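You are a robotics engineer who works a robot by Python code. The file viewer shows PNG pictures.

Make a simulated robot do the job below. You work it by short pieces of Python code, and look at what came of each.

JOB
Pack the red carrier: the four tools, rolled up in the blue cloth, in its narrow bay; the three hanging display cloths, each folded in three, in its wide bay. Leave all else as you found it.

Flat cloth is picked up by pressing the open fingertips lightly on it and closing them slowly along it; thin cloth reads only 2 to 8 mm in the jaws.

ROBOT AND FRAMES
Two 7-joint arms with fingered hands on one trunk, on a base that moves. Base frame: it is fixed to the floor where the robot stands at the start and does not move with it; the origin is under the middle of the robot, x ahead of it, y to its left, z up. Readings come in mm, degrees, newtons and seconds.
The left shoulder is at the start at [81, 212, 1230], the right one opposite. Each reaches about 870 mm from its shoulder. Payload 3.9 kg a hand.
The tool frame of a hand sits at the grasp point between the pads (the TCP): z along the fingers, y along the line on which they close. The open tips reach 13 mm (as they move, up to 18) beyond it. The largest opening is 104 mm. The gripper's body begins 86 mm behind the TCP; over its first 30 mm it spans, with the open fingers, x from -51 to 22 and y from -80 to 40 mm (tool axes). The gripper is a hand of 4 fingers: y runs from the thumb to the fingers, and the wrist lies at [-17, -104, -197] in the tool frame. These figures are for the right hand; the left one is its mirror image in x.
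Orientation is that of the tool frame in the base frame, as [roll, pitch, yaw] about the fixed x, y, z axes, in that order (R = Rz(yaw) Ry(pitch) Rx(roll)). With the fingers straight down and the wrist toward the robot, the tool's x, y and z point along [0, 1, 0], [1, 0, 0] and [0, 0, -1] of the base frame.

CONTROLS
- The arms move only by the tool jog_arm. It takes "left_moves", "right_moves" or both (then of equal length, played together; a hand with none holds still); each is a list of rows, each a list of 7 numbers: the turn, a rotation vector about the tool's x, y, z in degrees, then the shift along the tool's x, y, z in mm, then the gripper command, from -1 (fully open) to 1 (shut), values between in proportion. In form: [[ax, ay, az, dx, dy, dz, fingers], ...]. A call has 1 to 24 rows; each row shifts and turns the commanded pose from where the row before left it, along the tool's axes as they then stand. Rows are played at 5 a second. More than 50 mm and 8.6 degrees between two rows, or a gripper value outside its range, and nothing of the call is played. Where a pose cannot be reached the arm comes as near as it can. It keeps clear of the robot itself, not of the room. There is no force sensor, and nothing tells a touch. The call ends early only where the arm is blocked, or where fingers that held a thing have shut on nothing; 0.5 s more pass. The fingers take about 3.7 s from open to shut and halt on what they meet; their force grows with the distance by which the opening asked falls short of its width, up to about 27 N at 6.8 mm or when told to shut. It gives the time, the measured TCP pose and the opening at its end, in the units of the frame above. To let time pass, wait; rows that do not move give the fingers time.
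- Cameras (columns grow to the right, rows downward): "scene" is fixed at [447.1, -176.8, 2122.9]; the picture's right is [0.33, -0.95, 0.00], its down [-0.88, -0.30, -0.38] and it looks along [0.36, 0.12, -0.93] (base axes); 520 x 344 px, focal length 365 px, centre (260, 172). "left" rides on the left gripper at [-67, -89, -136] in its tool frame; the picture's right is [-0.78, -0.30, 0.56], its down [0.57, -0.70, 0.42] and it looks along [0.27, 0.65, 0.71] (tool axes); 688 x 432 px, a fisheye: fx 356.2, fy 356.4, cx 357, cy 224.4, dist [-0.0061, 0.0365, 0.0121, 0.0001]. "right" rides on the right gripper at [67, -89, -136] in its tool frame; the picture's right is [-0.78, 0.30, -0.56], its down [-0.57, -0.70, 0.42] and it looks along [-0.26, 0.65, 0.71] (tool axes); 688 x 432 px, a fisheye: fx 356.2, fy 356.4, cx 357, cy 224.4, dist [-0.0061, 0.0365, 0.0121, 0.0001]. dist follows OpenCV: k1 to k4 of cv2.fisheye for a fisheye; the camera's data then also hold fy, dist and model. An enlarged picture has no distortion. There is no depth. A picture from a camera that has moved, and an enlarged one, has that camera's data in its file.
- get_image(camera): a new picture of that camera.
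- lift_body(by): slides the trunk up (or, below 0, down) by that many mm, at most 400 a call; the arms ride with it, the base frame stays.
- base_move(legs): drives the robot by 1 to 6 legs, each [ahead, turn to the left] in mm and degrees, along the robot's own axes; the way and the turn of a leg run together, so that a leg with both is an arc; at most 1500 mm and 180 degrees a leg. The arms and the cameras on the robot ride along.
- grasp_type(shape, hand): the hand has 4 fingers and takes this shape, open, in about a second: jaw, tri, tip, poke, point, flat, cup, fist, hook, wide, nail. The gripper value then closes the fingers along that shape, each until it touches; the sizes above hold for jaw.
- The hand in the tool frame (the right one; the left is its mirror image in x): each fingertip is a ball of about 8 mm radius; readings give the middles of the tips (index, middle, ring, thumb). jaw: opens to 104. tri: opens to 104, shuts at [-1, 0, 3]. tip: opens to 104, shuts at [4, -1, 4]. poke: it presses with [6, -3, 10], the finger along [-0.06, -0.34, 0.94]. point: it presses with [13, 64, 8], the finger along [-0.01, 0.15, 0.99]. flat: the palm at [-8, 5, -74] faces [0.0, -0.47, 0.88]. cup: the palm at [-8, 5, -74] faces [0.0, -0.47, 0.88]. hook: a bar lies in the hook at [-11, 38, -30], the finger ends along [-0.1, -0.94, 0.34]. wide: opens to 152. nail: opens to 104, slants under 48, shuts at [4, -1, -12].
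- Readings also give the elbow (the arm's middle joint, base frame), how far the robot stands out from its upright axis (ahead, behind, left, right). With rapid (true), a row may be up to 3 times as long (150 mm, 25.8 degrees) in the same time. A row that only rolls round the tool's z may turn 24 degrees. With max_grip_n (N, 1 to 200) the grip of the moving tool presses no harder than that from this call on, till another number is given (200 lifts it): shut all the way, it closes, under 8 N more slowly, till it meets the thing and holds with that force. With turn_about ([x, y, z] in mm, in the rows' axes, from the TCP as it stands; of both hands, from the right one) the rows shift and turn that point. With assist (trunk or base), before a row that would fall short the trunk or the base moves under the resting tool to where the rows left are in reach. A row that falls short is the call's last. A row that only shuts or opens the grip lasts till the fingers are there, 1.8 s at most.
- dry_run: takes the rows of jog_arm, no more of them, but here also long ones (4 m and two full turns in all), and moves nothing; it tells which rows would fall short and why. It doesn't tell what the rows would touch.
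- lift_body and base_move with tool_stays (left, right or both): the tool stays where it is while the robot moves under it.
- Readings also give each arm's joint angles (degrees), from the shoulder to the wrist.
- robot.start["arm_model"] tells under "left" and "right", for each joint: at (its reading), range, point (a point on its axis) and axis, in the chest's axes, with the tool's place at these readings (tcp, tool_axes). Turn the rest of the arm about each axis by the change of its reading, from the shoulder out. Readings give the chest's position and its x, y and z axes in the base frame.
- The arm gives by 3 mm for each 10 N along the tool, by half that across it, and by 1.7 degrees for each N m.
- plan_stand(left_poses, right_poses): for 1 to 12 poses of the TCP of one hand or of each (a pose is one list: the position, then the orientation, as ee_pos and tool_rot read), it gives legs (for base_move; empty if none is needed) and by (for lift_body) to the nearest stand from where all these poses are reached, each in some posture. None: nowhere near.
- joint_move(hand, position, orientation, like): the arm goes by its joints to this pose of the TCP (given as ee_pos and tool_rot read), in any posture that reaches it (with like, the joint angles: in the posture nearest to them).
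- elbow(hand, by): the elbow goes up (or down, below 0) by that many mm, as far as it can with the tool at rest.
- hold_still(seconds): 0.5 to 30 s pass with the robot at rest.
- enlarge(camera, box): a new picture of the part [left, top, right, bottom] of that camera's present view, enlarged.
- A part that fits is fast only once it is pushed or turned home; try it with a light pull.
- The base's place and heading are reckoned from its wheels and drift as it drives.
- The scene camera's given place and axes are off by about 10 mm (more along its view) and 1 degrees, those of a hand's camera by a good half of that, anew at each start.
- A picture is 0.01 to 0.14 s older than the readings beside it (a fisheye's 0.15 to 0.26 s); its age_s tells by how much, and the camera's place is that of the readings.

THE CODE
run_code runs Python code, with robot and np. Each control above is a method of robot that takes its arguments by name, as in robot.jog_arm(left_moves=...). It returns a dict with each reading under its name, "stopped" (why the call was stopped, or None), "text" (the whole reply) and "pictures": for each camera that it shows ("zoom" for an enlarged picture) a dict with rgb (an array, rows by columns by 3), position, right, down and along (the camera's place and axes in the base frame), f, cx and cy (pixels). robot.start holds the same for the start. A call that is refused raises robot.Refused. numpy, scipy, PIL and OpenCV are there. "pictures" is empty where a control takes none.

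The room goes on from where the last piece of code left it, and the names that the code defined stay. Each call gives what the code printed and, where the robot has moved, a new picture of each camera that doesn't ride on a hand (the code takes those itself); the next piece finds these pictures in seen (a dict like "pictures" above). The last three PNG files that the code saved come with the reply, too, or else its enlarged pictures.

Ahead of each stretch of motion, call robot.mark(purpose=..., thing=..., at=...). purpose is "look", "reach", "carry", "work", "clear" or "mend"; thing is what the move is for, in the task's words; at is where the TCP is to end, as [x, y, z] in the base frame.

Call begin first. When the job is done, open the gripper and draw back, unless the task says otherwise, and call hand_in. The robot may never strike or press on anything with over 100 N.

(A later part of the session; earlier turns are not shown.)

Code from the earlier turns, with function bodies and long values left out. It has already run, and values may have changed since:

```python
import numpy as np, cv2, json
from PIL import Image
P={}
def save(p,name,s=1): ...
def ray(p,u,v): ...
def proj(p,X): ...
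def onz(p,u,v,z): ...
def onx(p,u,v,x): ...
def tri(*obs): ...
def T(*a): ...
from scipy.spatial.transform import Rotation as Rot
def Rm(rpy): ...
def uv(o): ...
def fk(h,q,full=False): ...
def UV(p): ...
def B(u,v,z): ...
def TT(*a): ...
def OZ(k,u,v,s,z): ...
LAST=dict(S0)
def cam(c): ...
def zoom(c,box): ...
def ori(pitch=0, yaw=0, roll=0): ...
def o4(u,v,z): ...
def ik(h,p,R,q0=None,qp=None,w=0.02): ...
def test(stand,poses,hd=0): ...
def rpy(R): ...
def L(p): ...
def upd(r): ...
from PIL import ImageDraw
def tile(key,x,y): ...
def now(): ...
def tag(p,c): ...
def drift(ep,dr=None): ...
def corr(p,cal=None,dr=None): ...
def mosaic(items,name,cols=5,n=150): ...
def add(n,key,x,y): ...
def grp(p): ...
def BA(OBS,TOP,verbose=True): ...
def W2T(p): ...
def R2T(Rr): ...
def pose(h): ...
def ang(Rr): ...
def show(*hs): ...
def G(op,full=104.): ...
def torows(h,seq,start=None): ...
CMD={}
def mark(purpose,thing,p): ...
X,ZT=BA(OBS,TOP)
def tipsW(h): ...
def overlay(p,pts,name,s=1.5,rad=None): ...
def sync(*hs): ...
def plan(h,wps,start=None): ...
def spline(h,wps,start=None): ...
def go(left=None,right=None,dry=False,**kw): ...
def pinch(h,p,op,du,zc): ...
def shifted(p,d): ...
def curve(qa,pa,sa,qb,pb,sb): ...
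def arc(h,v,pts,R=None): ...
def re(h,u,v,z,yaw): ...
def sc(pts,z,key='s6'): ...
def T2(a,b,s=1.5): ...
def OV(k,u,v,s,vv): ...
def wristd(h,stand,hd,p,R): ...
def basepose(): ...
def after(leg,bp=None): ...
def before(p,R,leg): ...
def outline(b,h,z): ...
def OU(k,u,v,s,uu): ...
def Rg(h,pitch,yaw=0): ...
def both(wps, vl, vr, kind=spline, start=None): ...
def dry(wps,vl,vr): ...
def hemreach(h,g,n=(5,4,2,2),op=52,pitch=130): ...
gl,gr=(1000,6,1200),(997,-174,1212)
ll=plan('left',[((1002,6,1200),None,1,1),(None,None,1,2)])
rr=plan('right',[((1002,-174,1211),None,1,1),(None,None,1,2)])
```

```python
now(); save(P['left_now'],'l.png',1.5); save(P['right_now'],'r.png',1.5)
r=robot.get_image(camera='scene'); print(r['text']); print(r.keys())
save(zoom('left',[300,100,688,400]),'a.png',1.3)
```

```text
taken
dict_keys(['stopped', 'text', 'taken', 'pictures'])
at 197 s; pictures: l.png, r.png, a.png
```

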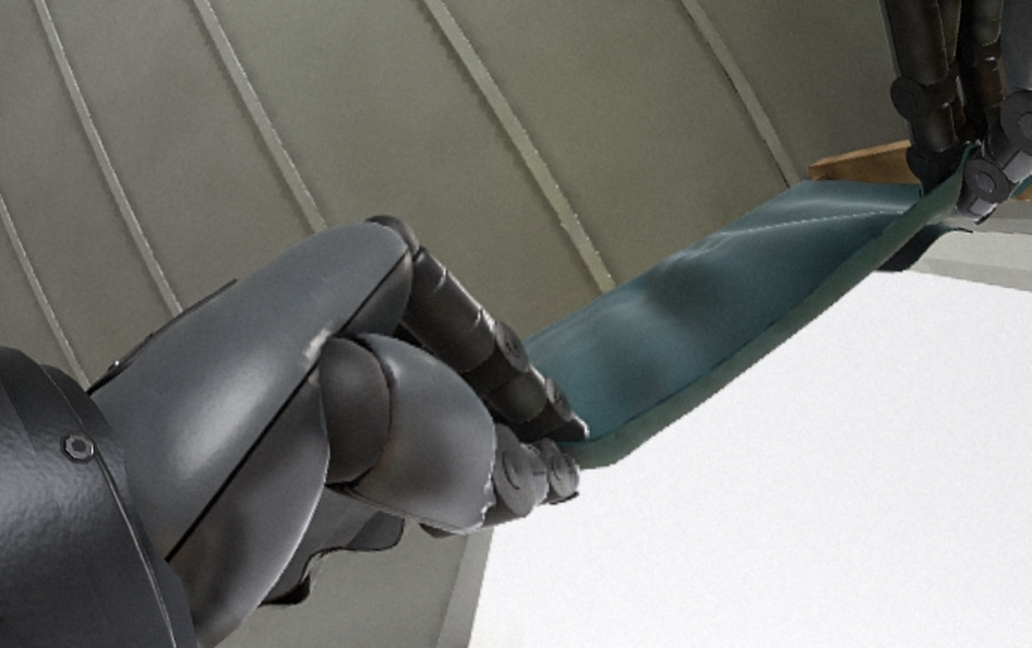

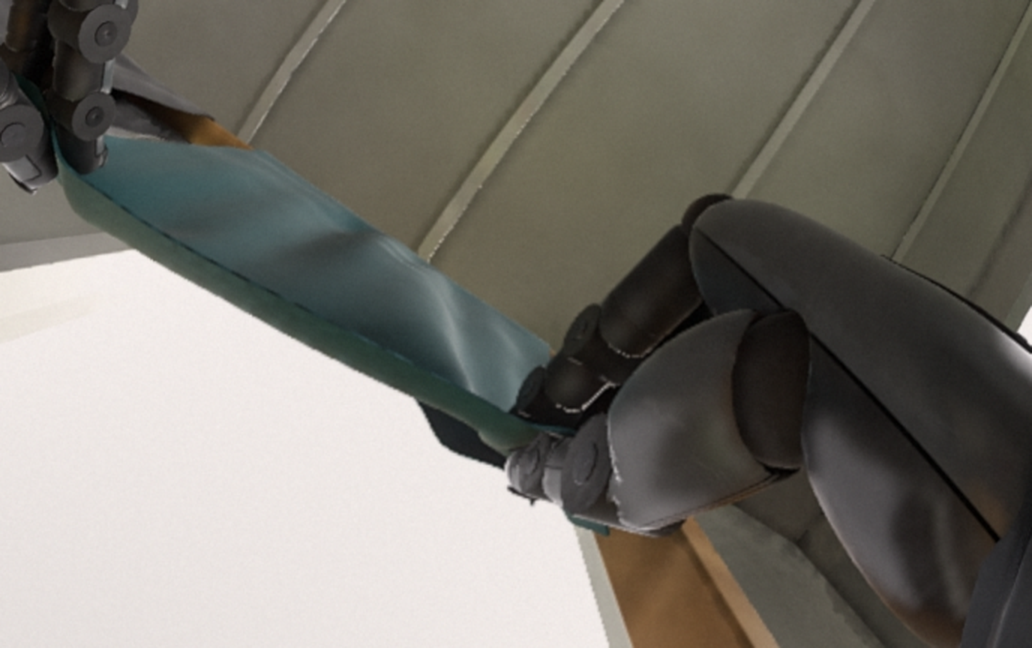

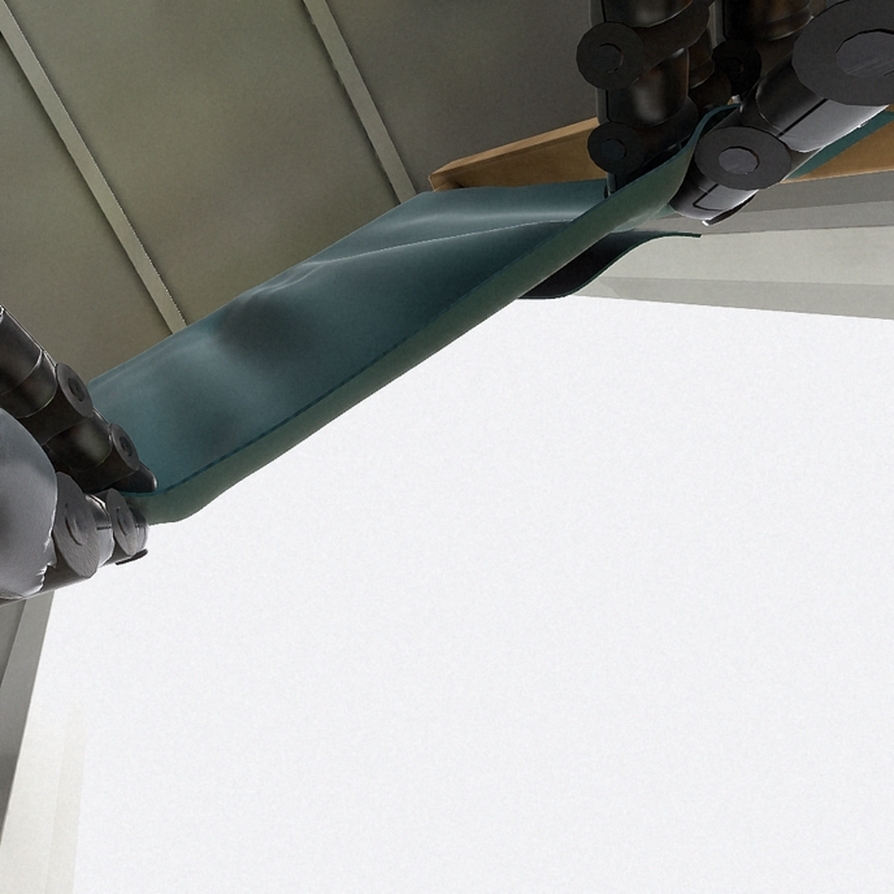

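```python
pull=[(900,0,1255,124,None,4),(790,0,1395,110,None,5),(722,0,1570,92,None,5),(692,0,1655,80,None,4)]
F=[(800,30,1430,58,None,4),(950,50,1215,45,None,3),(815,50,1060,35,None,3),(985,50,930,30,None,3),(845,50,800,25,None,3)]
l,r=both(pull+F,6,-174); go(l,r,dry=True)
l,r=both(pull,6,-174); go(l,r,dry=True)
for h in('left','right'):
    q=np.array(LAST[h+'_joint angles']); b,hd=basepose(); Rh=Rot.from_euler('z',hd,degrees=True).as_matrix(); c=np.r_[b,1193]
    s=both(pull+F,6,-174)[h=='right']
    for i,(p,R,g) in enumerate(s):
        qp=q.copy(); qp[:3]=0.8*q[:3]+0.2*np.array([q[0],25,-20]); 
        q,e=ik(h,Rh.T@(p-c),Rh.T@R,q,qp)
        if i%3==2: print(h[0],p.round(),q.round(),round(e,1),(Rh@fk(h,q,True)[2][3]+c).round())
```

```text
left 34 rows; max step 100.0 5.5
right 34 rows; max step 100.0 5.5
every row is in reach
left fingertips at the last pose, as now bent (base frame): [[826.0, -214.0, 799.0], [831.0, -197.0, 796.0], [835.0, -179.0, 796.0], [819.0, -203.0, 793.0]]
right fingertips at the last pose, as now bent (base frame): [[774.0, -372.0, 798.0], [769.0, -389.0, 796.0], [761.0, -406.0, 798.0], [762.0, -377.0, 794.0]]
left 18 rows; max step 40.5 3.6
right 18 rows; max step 40.5 3.6
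every row is in reach
left fingertips at the last pose, as now bent (base frame): [[664.0, -214.0, 1658.0], [672.0, -198.0, 1657.0], [676.0, -181.0, 1655.0], [666.0, -206.0, 1646.0]]
right fingertips at the last pose, as now bent (base frame): [[612.0, -371.0, 1657.0], [609.0, -389.0, 1656.0], [600.0, -405.0, 1656.0], [607.0, -379.0, 1647.0]]
l [ 924.    6. 1238.] [  53.   18.  -51.   68. -116.  -75.  121.] 0.0 [ 714.  380. 1044.]
l [ 852.    6. 1302.] [  45.   14.  -44.   90. -111.  -60.  102.] 0.0 [ 688.  378. 1010.]
l [ 790.    6. 1395.] [ 51.   5. -44. 103. -90. -56.  72.] 0.0 [ 686.  327. 1025.]
l [ 745.    6. 1504.] [ 74.  -1. -40. 103. -61. -73.  48.] 0.0 [ 707.  257. 1127.]
l [ 712.    6. 1598.] [101.   0. -34.  94. -38. -90.  43.] 0.0 [ 698.  229. 1258.]
l [ 692.    6. 1655.] [118.   4. -31.  82. -21. -99.  45.] 0.0 [ 665.  228. 1344.]
l [ 763.   27. 1501.] [  97.    5.  -35.  101.  -20. -111.   50.] 0.0 [ 717.  253. 1248.]
l [ 919.   52. 1283.] [ 61.  12. -38. 108. -23. -95.  58.] 0.0 [ 725.  341. 1078.]
l [ 850.   56. 1108.] [ 36.   9. -51. 117. -35. -96.  65.] 0.0 [645. 370. 971.]
l [941.  56. 972.] [ 30.  13. -48.  99. -31. -76.  75.] 0.0 [631. 405. 956.]
l [925.  56. 843.] [ 20.   9. -48.  87. -39. -63.  83.] 0.0 [577. 404. 927.]
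r [ 924. -174. 1240.] [29. 19. -9. 81. 20. 57.  5.] 0.0 [ 493. -127.  970.]
r [ 852. -174. 1301.] [ 17.  26.  -4. 111.  30.  33.  -0.] 0.0 [ 425. -153.  953.]
r [ 790. -174. 1395.] [ 19.  23.   9. 130.  29.  -0.   5.] 0.0 [ 436. -147.  953.]
r [ 745. -174. 1504.] [ 35.  36.  18. 133.  27. -32.  24.] 0.0 [ 484. -210. 1031.]
r [ 712. -174. 1598.] [ 60.  45.  22. 125.  40. -61.  21.] 0.0 [ 540. -232. 1148.]
r [ 692. -174. 1655.] [ 81.  46.  20. 112.  44. -80.  17.] 0.0 [ 564. -216. 1245.]
r [ 763. -153. 1501.] [ 62.  41.  18. 125.  43. -85.  21.] 0.0 [ 557. -216. 1145.]
r [ 919. -128. 1283.] [ 41.  29.  -0. 119.  28. -67.  18.] 0.0 [ 525. -176. 1030.]
r [ 850. -124. 1108.] [ 12.  29.  -3. 134.  26. -62.  17.] 0.0 [ 396. -163.  952.]
r [ 941. -124.  972.] [ 17.  23. -12. 108.  21. -48.  12.] 0.0 [ 429. -137.  946.]
r [ 925. -124.  843.] [ 11.  22. -17.  98.  19. -37.  10.] 0.0 [ 398. -123.  931.]
at 197 s; pictures: scene
```

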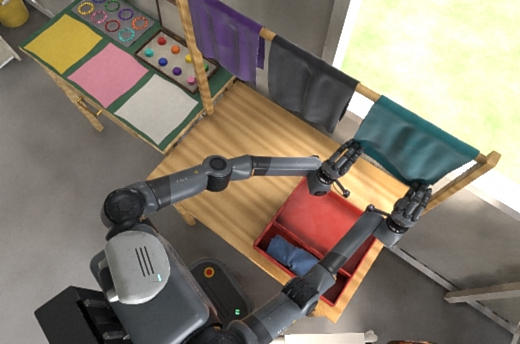

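```python
l,r=both(pull,6,-174)
mark('carry','the teal display cloth',r[-1][0])
go(l,r)
now(); save(P['left_now'],'l.png',1.5); save(P['right_now'],'r.png',1.5)
```

```text
left off [-0.1  0.7  1.2] left uvz [ 691.9    6.7 1656.2] pitch,yaw,roll [80.  -9.9 -1.7] open 0.0 tips [[-6.6, 3.8, 4.7], [11.0, 3.5, 3.8], [28.3, 0.4, -0.6], [2.1, -7.0, 3.5]] q [ 120.    8.  -35.   83.  -15. -100.   49.] t 202.1
right off [0.4 0.9 0.1] right uvz [ 692.4 -173.1 1655.1] pitch,yaw,roll [80.2  3.6  0.6] open 0.0 tips [[7.2, 2.7, 4.1], [-11.2, 3.2, 5.2], [-29.5, 1.1, 1.3], [-1.5, -6.6, 2.5]] q [ 61.  85.  13. 113.  63. -49.  40.] t 202.1
at 202 s; pictures: scene, l.png, r.png
```

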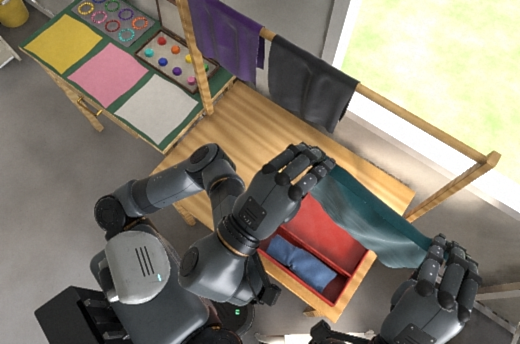

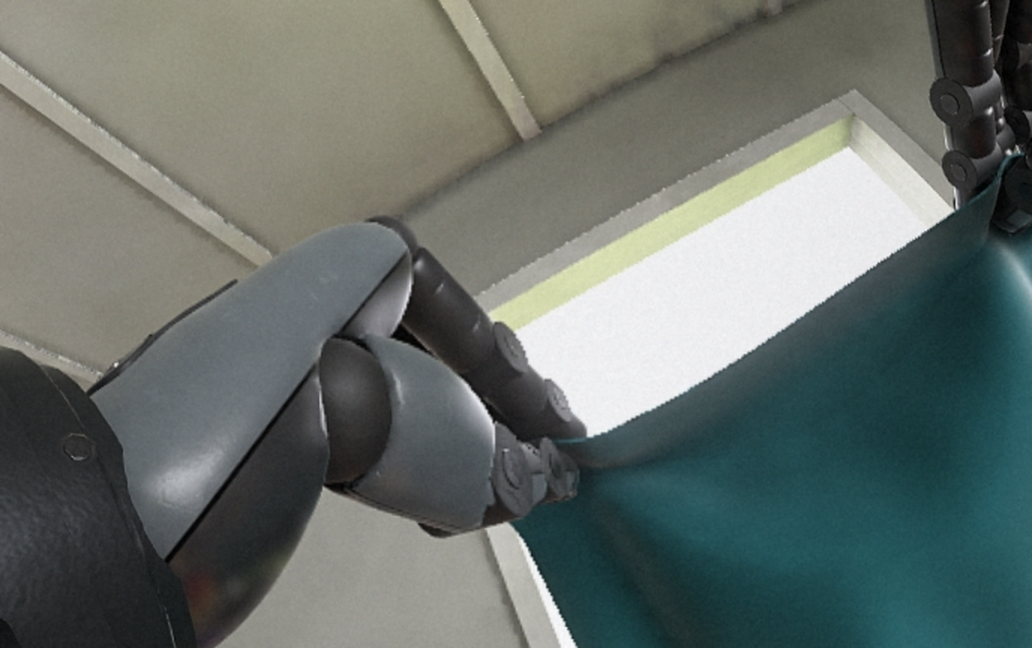

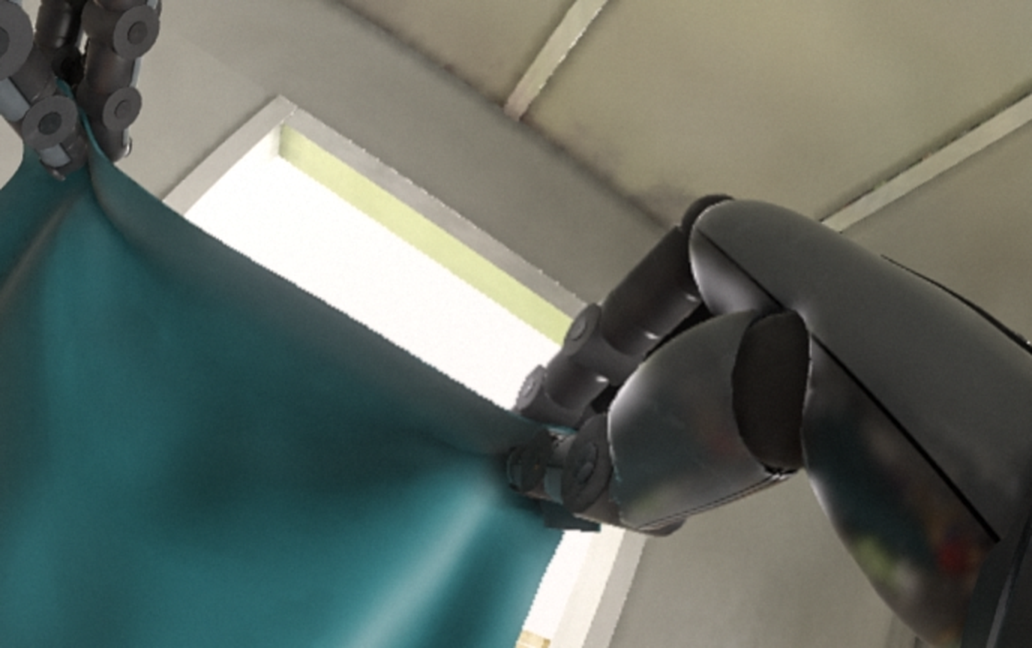

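```python
now(); P['h_s']=zoom('scene',[280,140,480,300]); save(P['h_s'],'a.png',2)
print(P['h_s']['rgb'].shape)
```

```text
(344, 520, 3)
at 206 s; pictures: a.png
```

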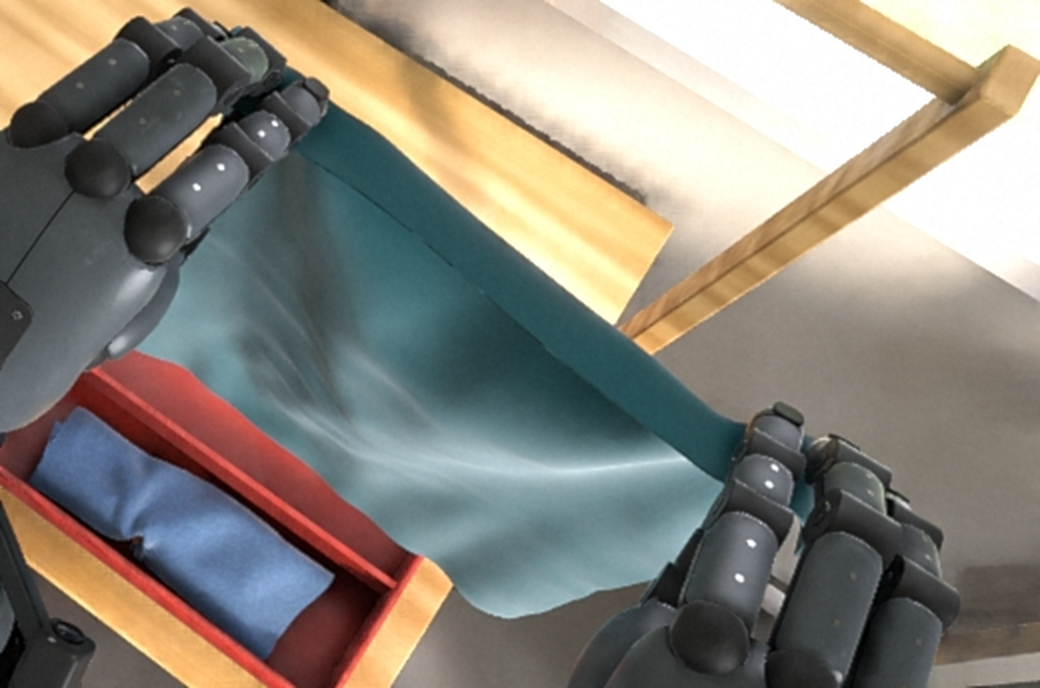

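```python
import time
def sim2d(paths,Lg,h=21.25,L=425.,mu=0.7,model='cos',dt=2.5e-4,pitch=25,damp=4.,rec=()):
    # paths: (Bn,T,2) hand positions (x,z above floor) at 0.2 s; Lg,(mu): (Bn,)
    paths=np.asarray(paths,float); Bn,T,_=paths.shape; N=int(round(L/h)); h=L/N; g=9810.
    Bk=(np.asarray(Lg,float)**3*g)[:,None]; mu=np.broadcast_to(mu,(Bn,))[:,None]
    x=paths[:,0,0,None]+np.zeros(N+2); z=paths[:,0,1,None]-h*(np.arange(N+2)-1); X=x+1j*z; V=np.zeros_like(X)
    EA=(0.55*h/dt)**2; ns=int(0.2/dt); d0=-(np.sin(np.radians(pitch))-1j*np.cos(np.radians(pitch)))*h; out={}
    Pc=paths[...,0]+1j*paths[...,1]
    for t in range(T-1):
        for s in range(ns):
            p=Pc[:,t]+(Pc[:,t+1]-Pc[:,t])*(s/ns); X[:,1]=p; X[:,0]=p+d0
            e=X[:,1:]-X[:,:-1]; l=np.abs(e); tn=e/l; dv=V[:,1:]-V[:,:-1]
            f=(EA*(l/h-1)+EA*dt*0.3*(dv*tn.conj()).real/h)*tn
            rel=tn[:,1:]*tn[:,:-1].conj(); M=Bk/h*(rel.imag if model=='cos' else np.angle(rel))
            Q=np.zeros(e.shape); Q[:,1:]+=M; Q[:,:-1]-=M; f=f+1j*tn*Q/l
            F=np.zeros_like(X); F[:,:-1]+=f; F[:,1:]-=f
            V+=dt*(F/h-1j*g-damp*V); V[:,:2]=0
            pen=np.maximum(0,-(X.imag+dt*V.imag))/dt; vx=V.real; V=np.sign(vx)*np.maximum(0,np.abs(vx)-mu*pen)+1j*(V.imag+pen)
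            X+=dt*V
        if t+1 in rec: out[t+1]=X.copy()
    return X,out
def poly(pts):
    o=[pts[0][:2]]
    for a,b in zip(pts,pts[1:]):
        for i in range(1,b[2]+1): o.append((a[0]+(b[0]-a[0])*i/b[2],a[1]+(b[1]-a[1])*i/b[2]))
    return np.array(o,float)
def drawsim(Xs,name,labels,cols=4,W=260,H=130):
    n=len(labels); im=Image.new('RGB',(W*cols,H*((n+cols-1)//cols)),'white'); d=ImageDraw.Draw(im)
    for i in range(n):
        ox,oy=W*(i%cols)+205,H*(i//cols)+H-8
        d.line([(ox-200,oy),(ox+50,oy)],fill='gray'); d.text((ox-200,oy-H+10),labels[i],fill='black')
        for xx in(0,-150): d.line([(ox+xx,oy),(ox+xx,oy+5)],fill='black')
        for Xk,c in zip(Xs,['orange','green','blue','red']):
            pts=[(ox+q.real,oy-q.imag) for q in Xk[i][1:] if q.imag<H-25][::-1]
            if len(pts)>1: d.line(pts,fill=c)
    im.save(name)
t0=time.time()
Lgs=[10,16,22,30]
def zpath(x1,h1,x2,h2,xe=-125,he=25): return poly([(0,440,0),(0,440,2),(-15,415,2),(x1,h1,8),(x2,h2,9),(xe,he,9),(xe,he,4)])
cand=[(-150,275,0,125),(-150,290,15,140),(-140,300,0,150)]
paths=[zpath(*c) for c in cand for l in Lgs]; lab=[f'{c} Lg{l}' for c in cand for l in Lgs]
for model in('cos','lin'):
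    Xf,o=sim2d(paths,[l for c in cand for l in Lgs],model=model,rec=(12,21))
    drawsim([o[12],o[21],Xf],model+'.png',lab)
print(time.time()-t0)
```

```text
3.168907880783081
at 206 s; pictures: cos.png, lin.png
```

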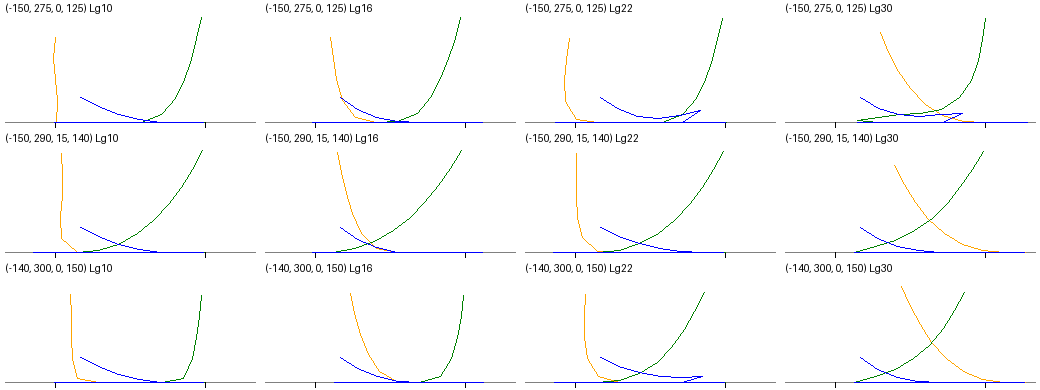

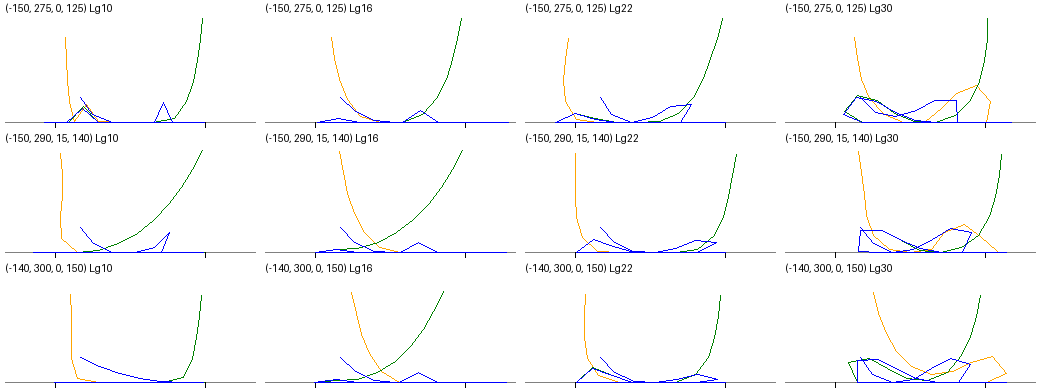

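```python
carry=[(770,15,1490,60,None,6),(880,40,1330,38,None,6),(950,47,1245,24,None,5),(962,47,1228,20,None,3)]
F=[(940,47,1185,20,None,3),(815,47,1060,22,None,4),(990,47,925,25,None,5),(845,47,795,28,None,4)]
l,r=both(carry+F,6,-174); go(l,r,dry=True)
l,r=both(carry,6,-174); go(l,r,dry=True)
```

```text
left 36 rows; max step 69.9 3.7
right 36 rows; max step 69.9 3.7
every row is in reach
left fingertips at the last pose, as now bent (base frame): [[826.0, -221.0, 792.0], [833.0, -204.0, 790.0], [835.0, -185.0, 790.0], [819.0, -209.0, 788.0]]
right fingertips at the last pose, as now bent (base frame): [[770.0, -372.0, 793.0], [766.0, -390.0, 791.0], [757.0, -406.0, 792.0], [759.0, -378.0, 789.0]]
left 20 rows; max step 34.9 3.7
right 20 rows; max step 34.9 3.7
every row is in reach
left fingertips at the last pose, as now bent (base frame): [[936.0, -255.0, 1226.0], [942.0, -238.0, 1224.0], [945.0, -219.0, 1223.0], [929.0, -243.0, 1222.0]]
right fingertips at the last pose, as now bent (base frame): [[884.0, -411.0, 1226.0], [879.0, -428.0, 1224.0], [870.0, -445.0, 1226.0], [872.0, -417.0, 1223.0]]
at 210 s; pictures: scene
```

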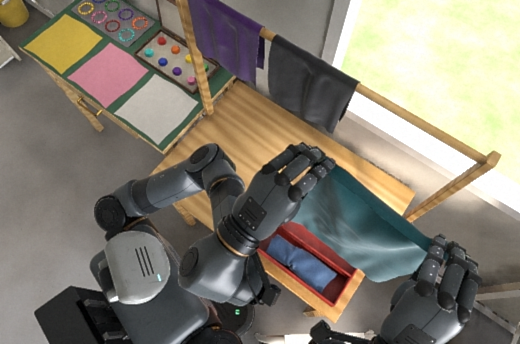

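```python
mark('carry','the teal display cloth',r[-1][0])
go(l,r)
now(); save(P['left_now'],'l.png',1.5); save(P['right_now'],'r.png',1.5); save(zoom('scene',[250,130,430,290]),'a.png',2)
```

```text
left off [ 0.6 -0.1 -0.8] left uvz [ 962.6   52.9 1227.2] pitch,yaw,roll [20.2 -3.5 -9.3] open 0.0 tips [[-6.6, 3.8, 4.7], [10.8, 5.8, 4.5], [28.3, 0.4, -0.6], [2.1, -7.0, 3.5]] q [  68.   13.  -30.   95.    6. -104.   61.] t 215.4
right off [ 0.5 -0.3 -0.5] right uvz [ 962.5 -127.3 1227.5] pitch,yaw,roll [20.1  1.2  3.8] open 0.0 tips [[7.8, 3.9, 4.0], [-11.2, 2.8, 6.2], [-29.5, 1.1, 1.3], [-2.3, -4.8, 2.3]] q [ 65.  60. -33. 101.  60. -68.  35.] t 215.4
at 216 s; pictures: scene, l.png, r.png, a.png
```

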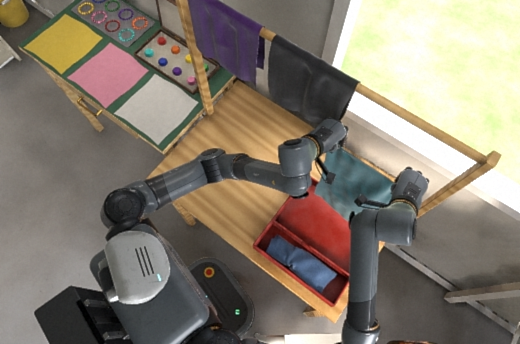

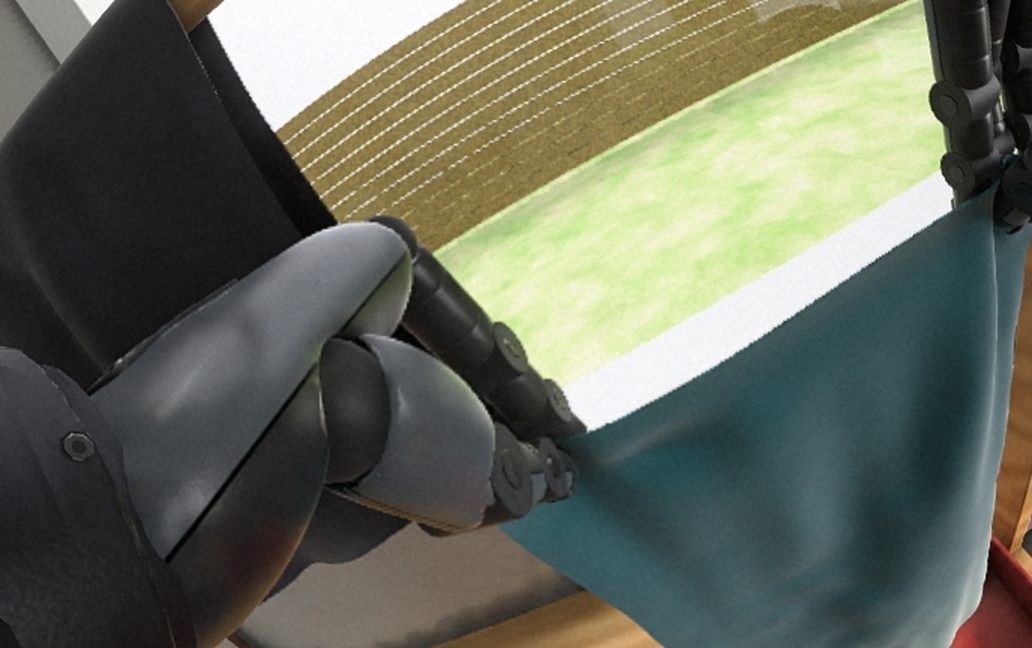

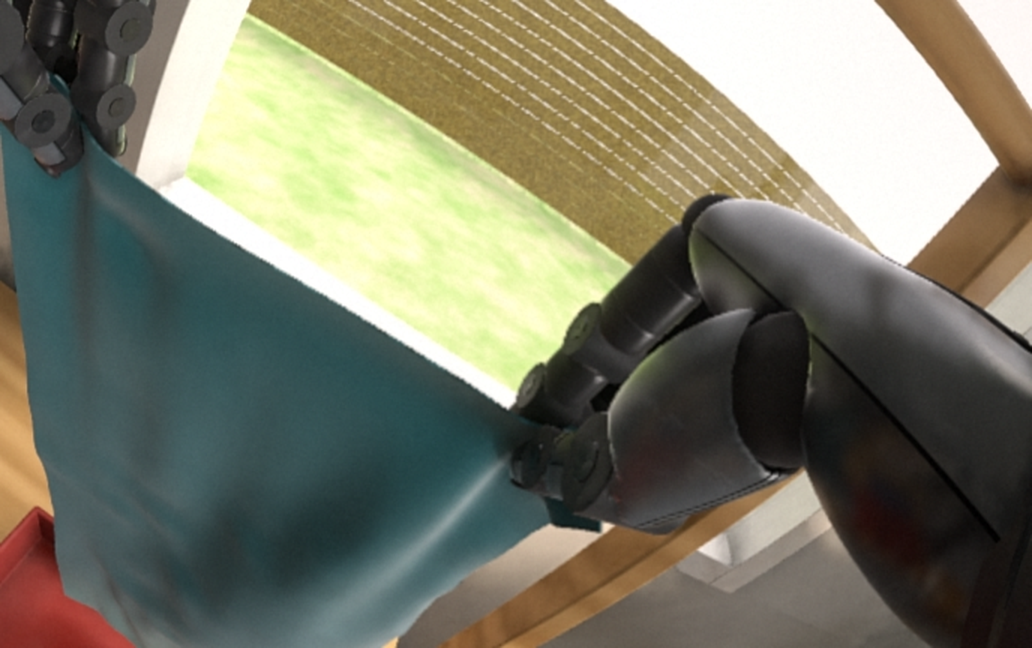

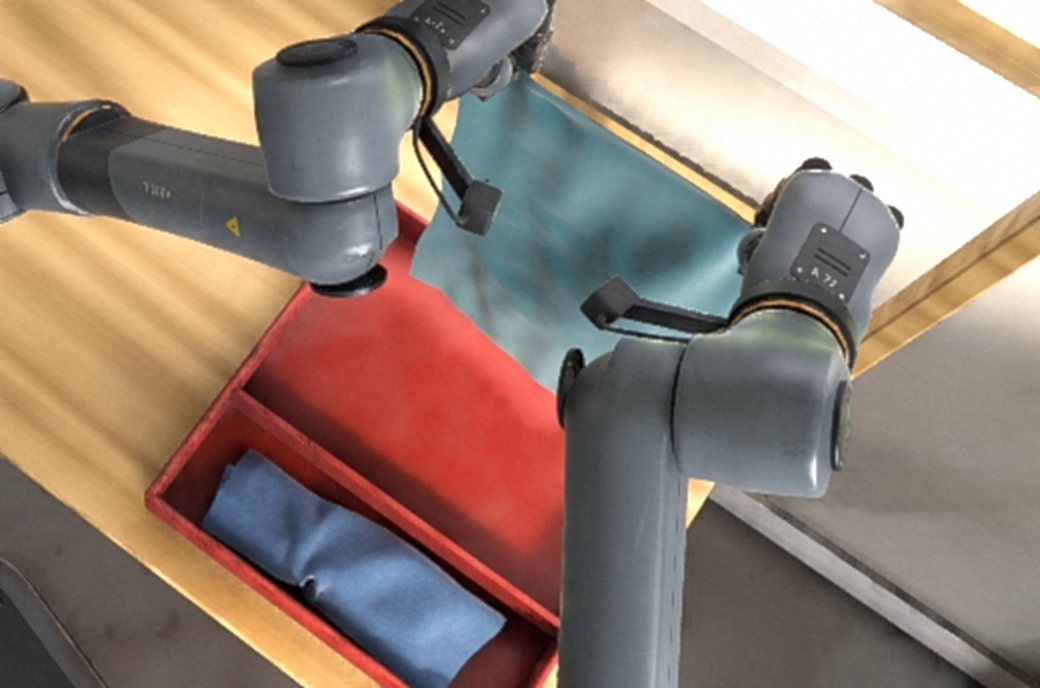

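```python
now(); P['h_s']=zoom('scene',[300,165,390,235]); P['h_r']=zoom('right',[0,320,112,432]); P['h_l']=zoom('left',[576,320,688,432])
save(P['h_s'],'a.png',1.5); save(P['h_r'],'r.png'); save(P['h_l'],'l.png')
```

```text
at 216 s; pictures: a.png, r.png, l.png
```

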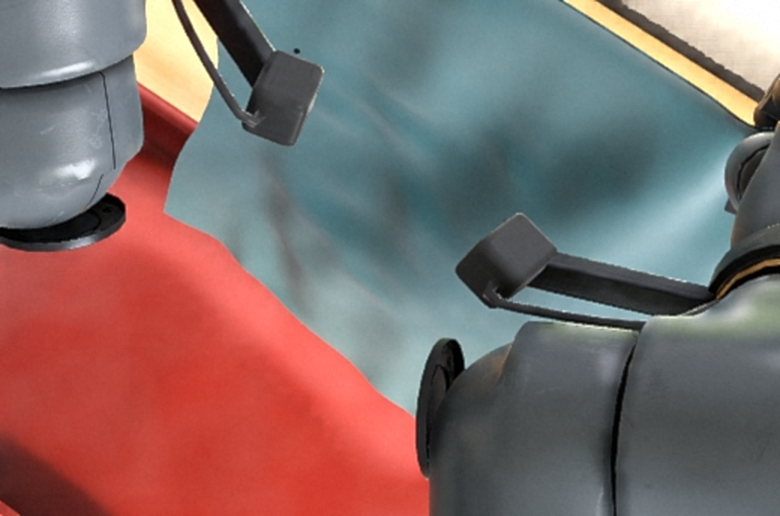

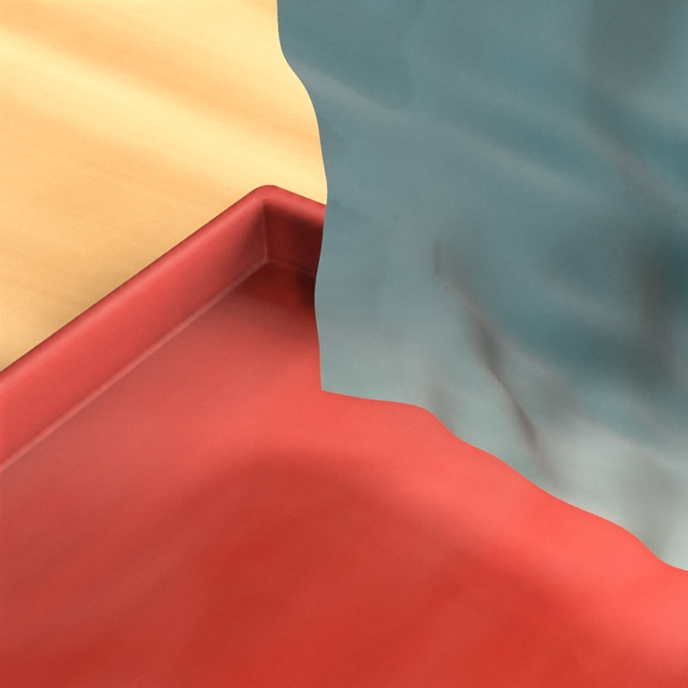

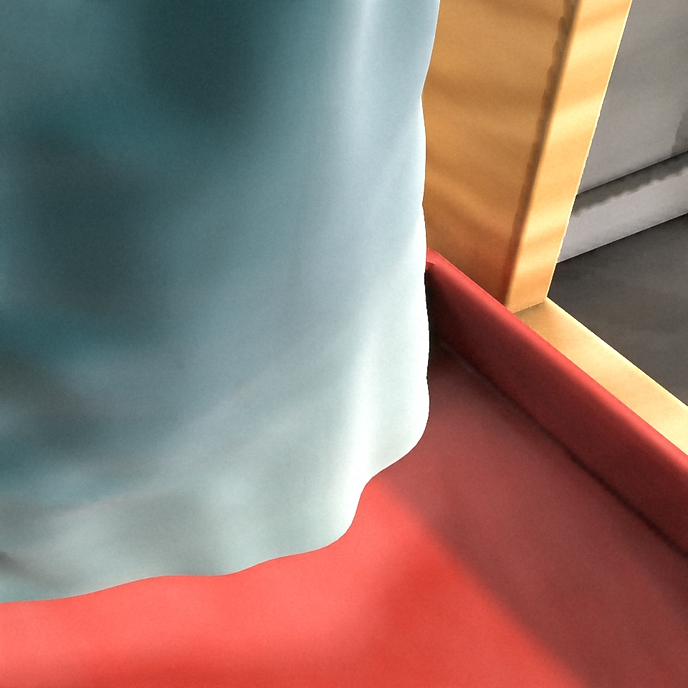

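```python
print(TT(('h_s',164,210,1.5),('h_r',322,390,1)),TT(('h_s',218,239,1.5),('h_r',425,408,1)))
for z in (790,810,830): print(z,OZ('h_s',164,210,1.5,z),OZ('h_r',322,390,1,z),[list(OZ('h_l',a,b,1,z)[:2]) for a,b in [(428,420),(368,482),(345,535),(230,575),(0,603)]],[list(OZ('h_s',a,b,1.5,z)[:2]) for a,b in [(218,239),(300,320),(415,415)]])
print('FL corner rim',OZ('h_r',267,186,1,814),'floor',OZ('h_r',267,260,1,766),'FR rim',OZ('h_l',434,251,1,814),OZ('h_l',688,455,1,814),'floor',OZ('h_l',436,343,1,766),OZ('h_l',688,557,1,766))
print(UV(X['cFL']),UV(X['cFR']))
```

```text
(array([956.8,  69.1, 800.8]), [1.0, 1.0]) (array([961.9,  38.2, 796.8]), [0.8, 0.8])
790 [961.5  70.4 790. ] [958.5  71.3 790. ] [[np.float64(956.8), np.float64(-174.2)], [np.float64(947.3), np.float64(-142.1)], [np.float64(936.9), np.float64(-122.8)], [np.float64(937.5), np.float64(-81.6)], [np.float64(951.5), np.float64(-4.6)]] [[np.float64(965.1), np.float64(39.1)], [np.float64(953.7), np.float64(-18.6)], [np.float64(946.3), np.float64(-92.1)]]
810 [954.4  68.8 810. ] [953.9  66.  810. ] [[np.float64(952.2), np.float64(-167.4)], [np.float64(943.1), np.float64(-136.5)], [np.float64(933.1), np.float64(-117.9)], [np.float64(933.6), np.float64(-78.2)], [np.float64(947.1), np.float64(-4.0)]] [[np.float64(957.8), np.float64(38.0)], [np.float64(946.6), np.float64(-18.8)], [np.float64(939.4), np.float64(-91.2)]]
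830 [947.2  67.3 830. ] [949.2  60.7 830. ] [[np.float64(947.6), np.float64(-160.6)], [np.float64(938.8), np.float64(-130.9)], [np.float64(929.2), np.float64(-113.0)], [np.float64(929.7), np.float64(-74.8)], [np.float64(942.7), np.float64(-3.4)]] [[np.float64(950.6), np.float64(37.0)], [np.float64(939.5), np.float64(-19.0)], [np.float64(932.4), np.float64(-90.3)]]
FL corner rim [1001.6  136.7  814. ] floor [994.8 131.3 766. ] FR rim [ 993.7 -215.6  814. ] [ 923. -216.  814.] floor [ 981.8 -207.2  766. ] [ 910.2 -209.3  766. ]
[1003.43971636  137.35559127  811.10859793] [1001.67831706 -206.22416185  814.33914924]
at 216 s; pictures: none, as the robot has not moved
```

```python
def zpath(c,L=427.):
    xs,xa,ha,x1,h1,xm,hm,x2,h2,xn,hn,xe=c
    return poly([(xs,L+6,0),(xs,L+6,1),(xa,ha,5),(x1,h1,10),(xm,hm,5),(x2,h2,6),(xn,hn,5),(xe,40,6),(xe,40,2)])
def score(Xf,h,cuff=27,a=151.):
    x=Xf.real[:,1:][:,::-1]; n=x.shape[1]; s=np.arange(n)*h
    ideal=np.where(s<a,-s,np.where(s<2*a,s-2*a,2*a-s))
    d=x-ideal; m=d.mean(1,keepdims=True)
    return np.sqrt(((d-m)**2).mean(1))+0.25*np.abs(m[:,0])+0.15*np.maximum(0,Xf.imag[:,4:].max(1)-12)
ENS=[('cos',21.35,[(12,.6),(18,1.),(24,.6),(30,1.)]),('cos',16.4,[(10,1.),(16,.6),(22,1.)]),('lin',19.4,[(9,.6),(14,1.)])]
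def evalc(C,ret=False):
    sc=[];R=[]
    for model,h,E in ENS:
        paths=[zpath(c) for c in C for e in E]
        Xf,o=sim2d(paths,[e[0] for c in C for e in E],h=h,L=427.,mu=np.array([e[1] for c in C for e in E]),model=model,dt=4e-4,pitch=30,rec=(16,27))
        sc.append(score(Xf,427/round(427/h)).reshape(len(C),-1)); R.append((o[16],o[27],Xf))
    return (np.hstack(sc),R) if ret else np.hstack(sc)
t0=time.time(); rng=np.random.default_rng(0)
mean=np.array([12,-25,412,-152,275,-80,210,8,125,-55,80,-119.]); sd=np.array([4,8,5,12,12,15,12,12,12,12,10,4.])
for it in range(7):
    C=mean+sd*rng.standard_normal((40,12)); C[0]=mean; C[:,0]=np.minimum(C[:,0],15); C[:,7]=np.minimum(C[:,7],35)
    S=evalc(C); f=np.sqrt((S**2).mean(1)); i=np.argsort(f)[:10]
    print(it,f[0].round(1),f[i[0]].round(1),S[0].round(0),round(time.time()-t0))
    mean=C[i].mean(0); sd=0.6*sd+0.4*C[i].std(0)
print(mean.round(),sd.round(1))
```

```text
0 33.3 21.1 [21. 38. 35. 58. 28. 29. 29. 23. 22.] 11
1 24.5 16.4 [21. 20. 22. 21. 29. 30. 29. 23. 22.] 23
2 23.9 12.0 [21. 21. 21. 19. 29. 29. 28. 23. 22.] 38
3 19.9 12.0 [22. 22. 22. 20. 14. 16. 15. 23. 23.] 50
4 17.5 9.4 [23. 22. 21. 21. 15. 16. 15.  9.  9.] 63
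5 16.6 5.6 [22. 22. 20. 22. 13. 13. 13.  9.  6.] 75
6 9.5 5.7 [ 4.  4.  3.  3. 14. 14. 14. 10.  7.] 90
[  11.  -34.  424. -158.  268.  -58.  239.   31.  153.  -71.   72. -115.] [ 1.6  5.2  2.1  8.6 11.8 10.8  9.   4.3  8.4  7.5  7.6  3.6]
at 216 s; pictures: none, as the robot has not moved
```

```python
def view(c,name):
    S,R=evalc([c],True); lab=[f'{m} h{h} Lg{e[0]} mu{e[1]}' for m,h,E in ENS for e in E]
    W,H=300,150; im=Image.new('RGB',(W*3,H*3),'white'); d=ImageDraw.Draw(im); k=0
    for (m,h,E),Rr in zip(ENS,R):
        for j in range(len(E)):
            ox,oy=W*(k%3)+235,H*(k//3)+H-8
            for xx in(0,-151): d.line([(ox+xx,oy-40),(ox+xx,oy+5)],fill='lightgray')
            for Xk,c_ in zip(Rr,['orange','green','blue']):
                q=Xk[j][1:][::-1]; pts=[(ox+a.real,oy-a.imag-0.5*i) for i,a in enumerate(q) if a.imag<H-35]
                d.line(pts,fill=c_)
            x=Rr[2][j].real[1:][::-1]; n=len(x); i1=np.argmin(x[:n//2]); i2=i1+np.argmax(x[i1:])
            d.text((ox-230,oy-H+10),lab[k]+f' | {x[0]:.0f} {x[i1]:.0f} {x[i2]:.0f}',fill='black'); k+=1
    im.save(name)
view(mean,'a.png')
view([11,-34,422,-160,270,-62,232,30,150,-60,82,-119],'b.png')
```

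```text
at 216 s; pictures: a.png, b.png
```

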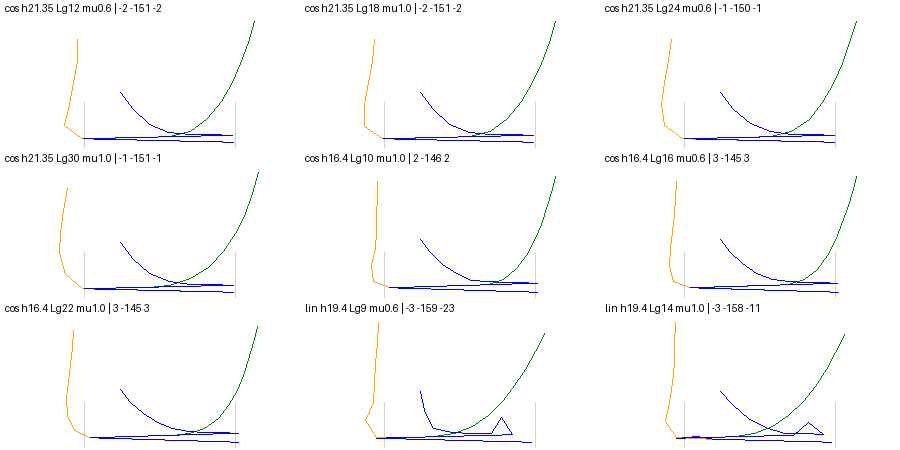

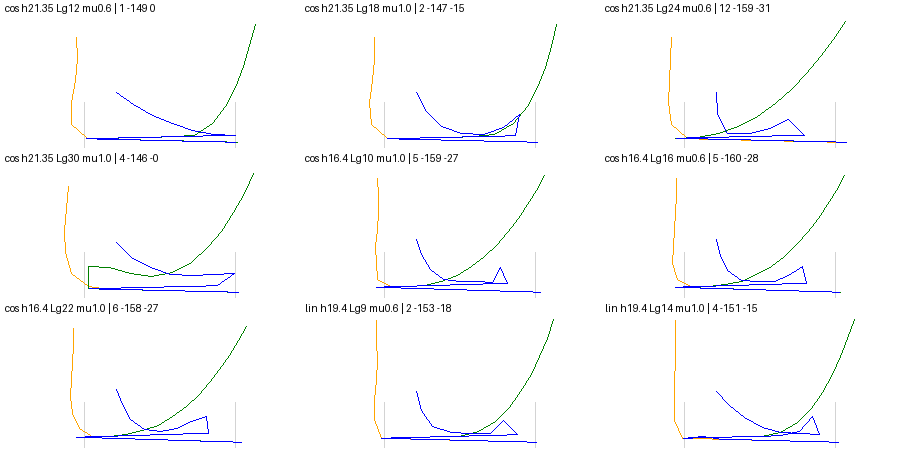

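```python
DV=55
w=[(990,DV,1210,20,None,3),(996,DV,1201,20,None,2),(975,DV,1194,20,None,3),(944,DV,1188,20,None,3),(905,DV,1145,20,None,4)]
l,r=both(w,6,-174)
mark('work','the teal display cloth',r[-1][0])
go(l,r)
def look3():
    now(); P['h_s']=zoom('scene',[270,160,400,260]); P['h_r']=zoom('right',[0,232,250,432]); P['h_l']=zoom('left',[438,232,688,432])
    save(P['h_s'],'a.png',1.7); save(P['h_r'],'r.png'); save(P['h_l'],'l.png')
look3()
```

```text
left off [-0.4 -0.1 -0.5] left uvz [ 904.6   60.9 1144.5] pitch,yaw,roll [20.1 -3.5 -9.5] open 0.0 tips [[-6.6, 3.8, 4.7], [10.8, 5.8, 4.5], [28.3, 0.4, -0.6], [2.1, -7.0, 3.5]] q [  54.   13.  -38.  110.   -2. -107.   66.] t 219.8
right off [-0.1  0.1  0.1] right uvz [ 904.9 -118.9 1145.1] pitch,yaw,roll [20.2  1.1  3.7] open 0.0 tips [[7.8, 3.9, 4.0], [-11.2, 2.8, 6.2], [-29.5, 1.1, 1.3], [-2.3, -4.8, 2.3]] q [ 46.  68. -30. 119.  53. -62.  44.] t 219.8
at 220 s; pictures: scene, a.png, r.png, l.png
```

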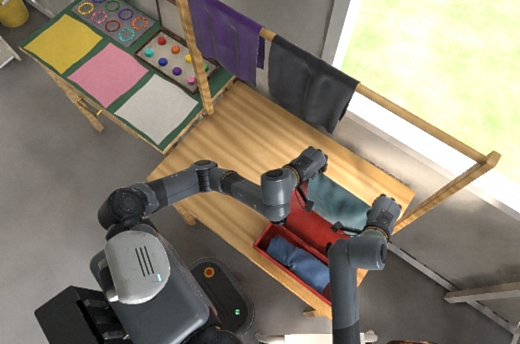

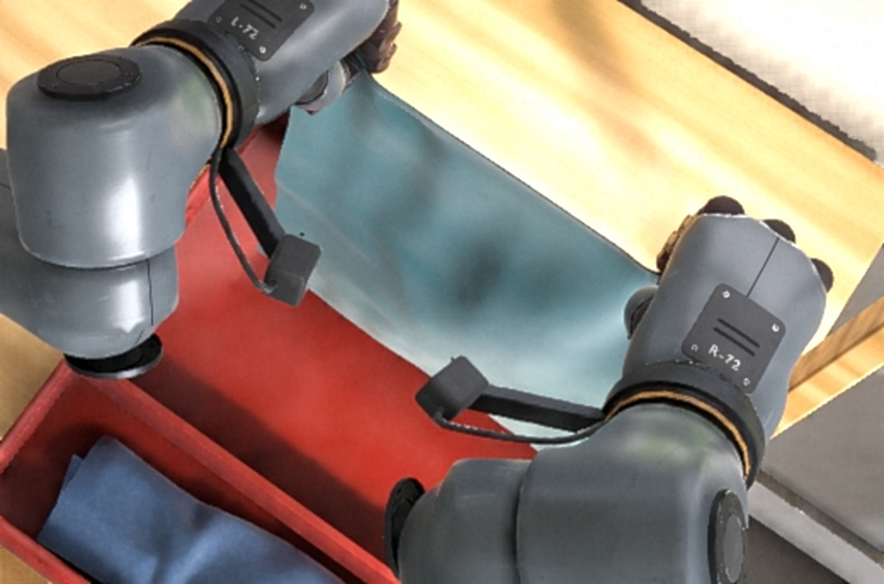

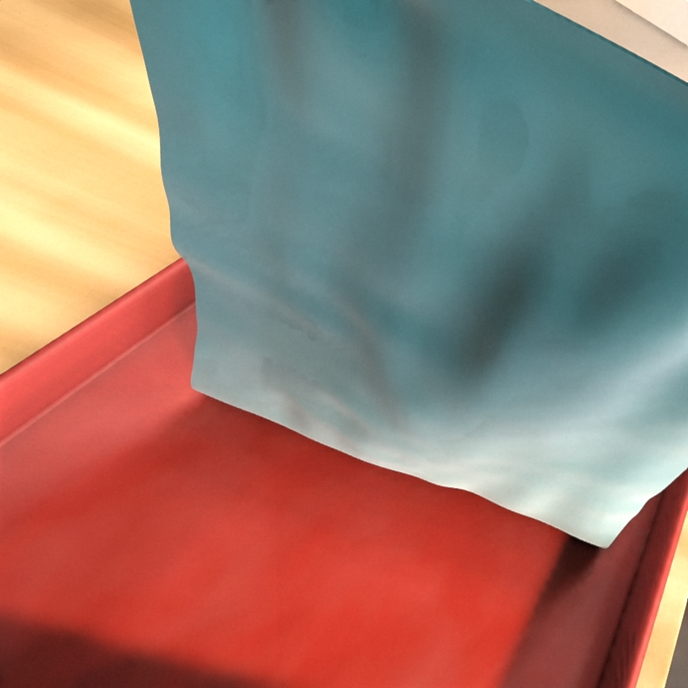

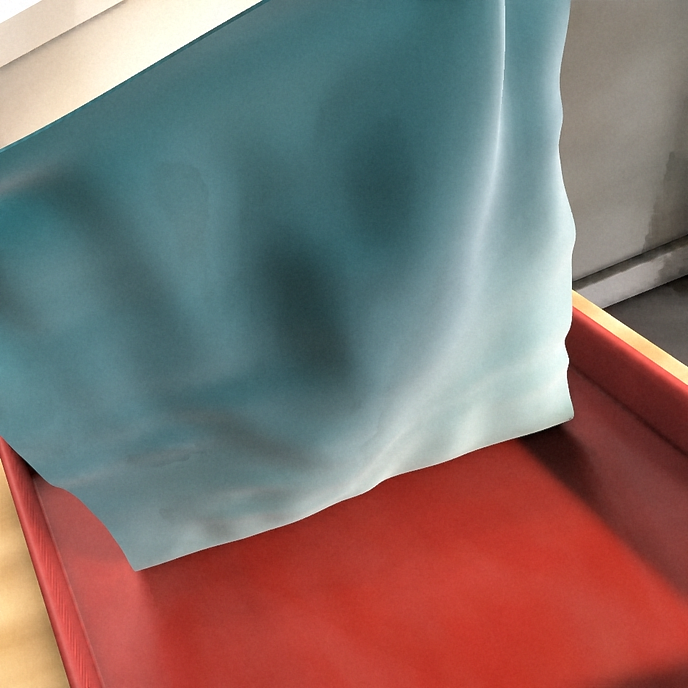

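```python
for z in (768,778,790): print(z,'R',OZ('h_r',192,386,1,z),OZ('h_r',400,472,1,z),OZ('h_r',607,547,1,z),'L',OZ('h_l',137,571,1,z),OZ('h_l',370,490,1,z),OZ('h_l',574,418,1,z),'S',OZ('h_s',308,290,1.7,z),OZ('h_s',430,374,1.7,z),OZ('h_s',538,449,1.7,z))
P['h_r2']=zoom('right',[40,300,150,400]); P['h_l2']=zoom('left',[590,300,688,400]); save(P['h_r2'],'r.png'); save(P['h_l2'],'l.png')
```

```text
768 R [911.9  92.  768. ] [907.1 -32.  768. ] [ 906.6 -174.1  768. ] L [906.7  76.7 768. ] [902.4 -71.  768. ] [ 899.5 -185.3  768. ] S [910.  43. 768.] [910.3 -51.6 768. ] [ 910.3 -133.2  768. ]
778 R [909.   88.8 778. ] [904.4 -32.6 778. ] [ 903.9 -171.8  778. ] L [904.   75.5 778. ] [899.8 -69.2 778. ] [ 896.9 -181.1  778. ] S [906.8  42.5 778. ] [907.2 -51.4 778. ] [ 907.1 -132.4  778. ]
790 R [905.6  84.9 790. ] [901.1 -33.4 790. ] [ 900.6 -168.9  790. ] L [900.7  74.2 790. ] [896.6 -66.9 790. ] [ 893.8 -176.1  790. ] S [903.   41.8 790. ] [903.4 -51.2 790. ] [ 903.3 -131.5  790. ]
at 221 s; pictures: r.png, l.png
```

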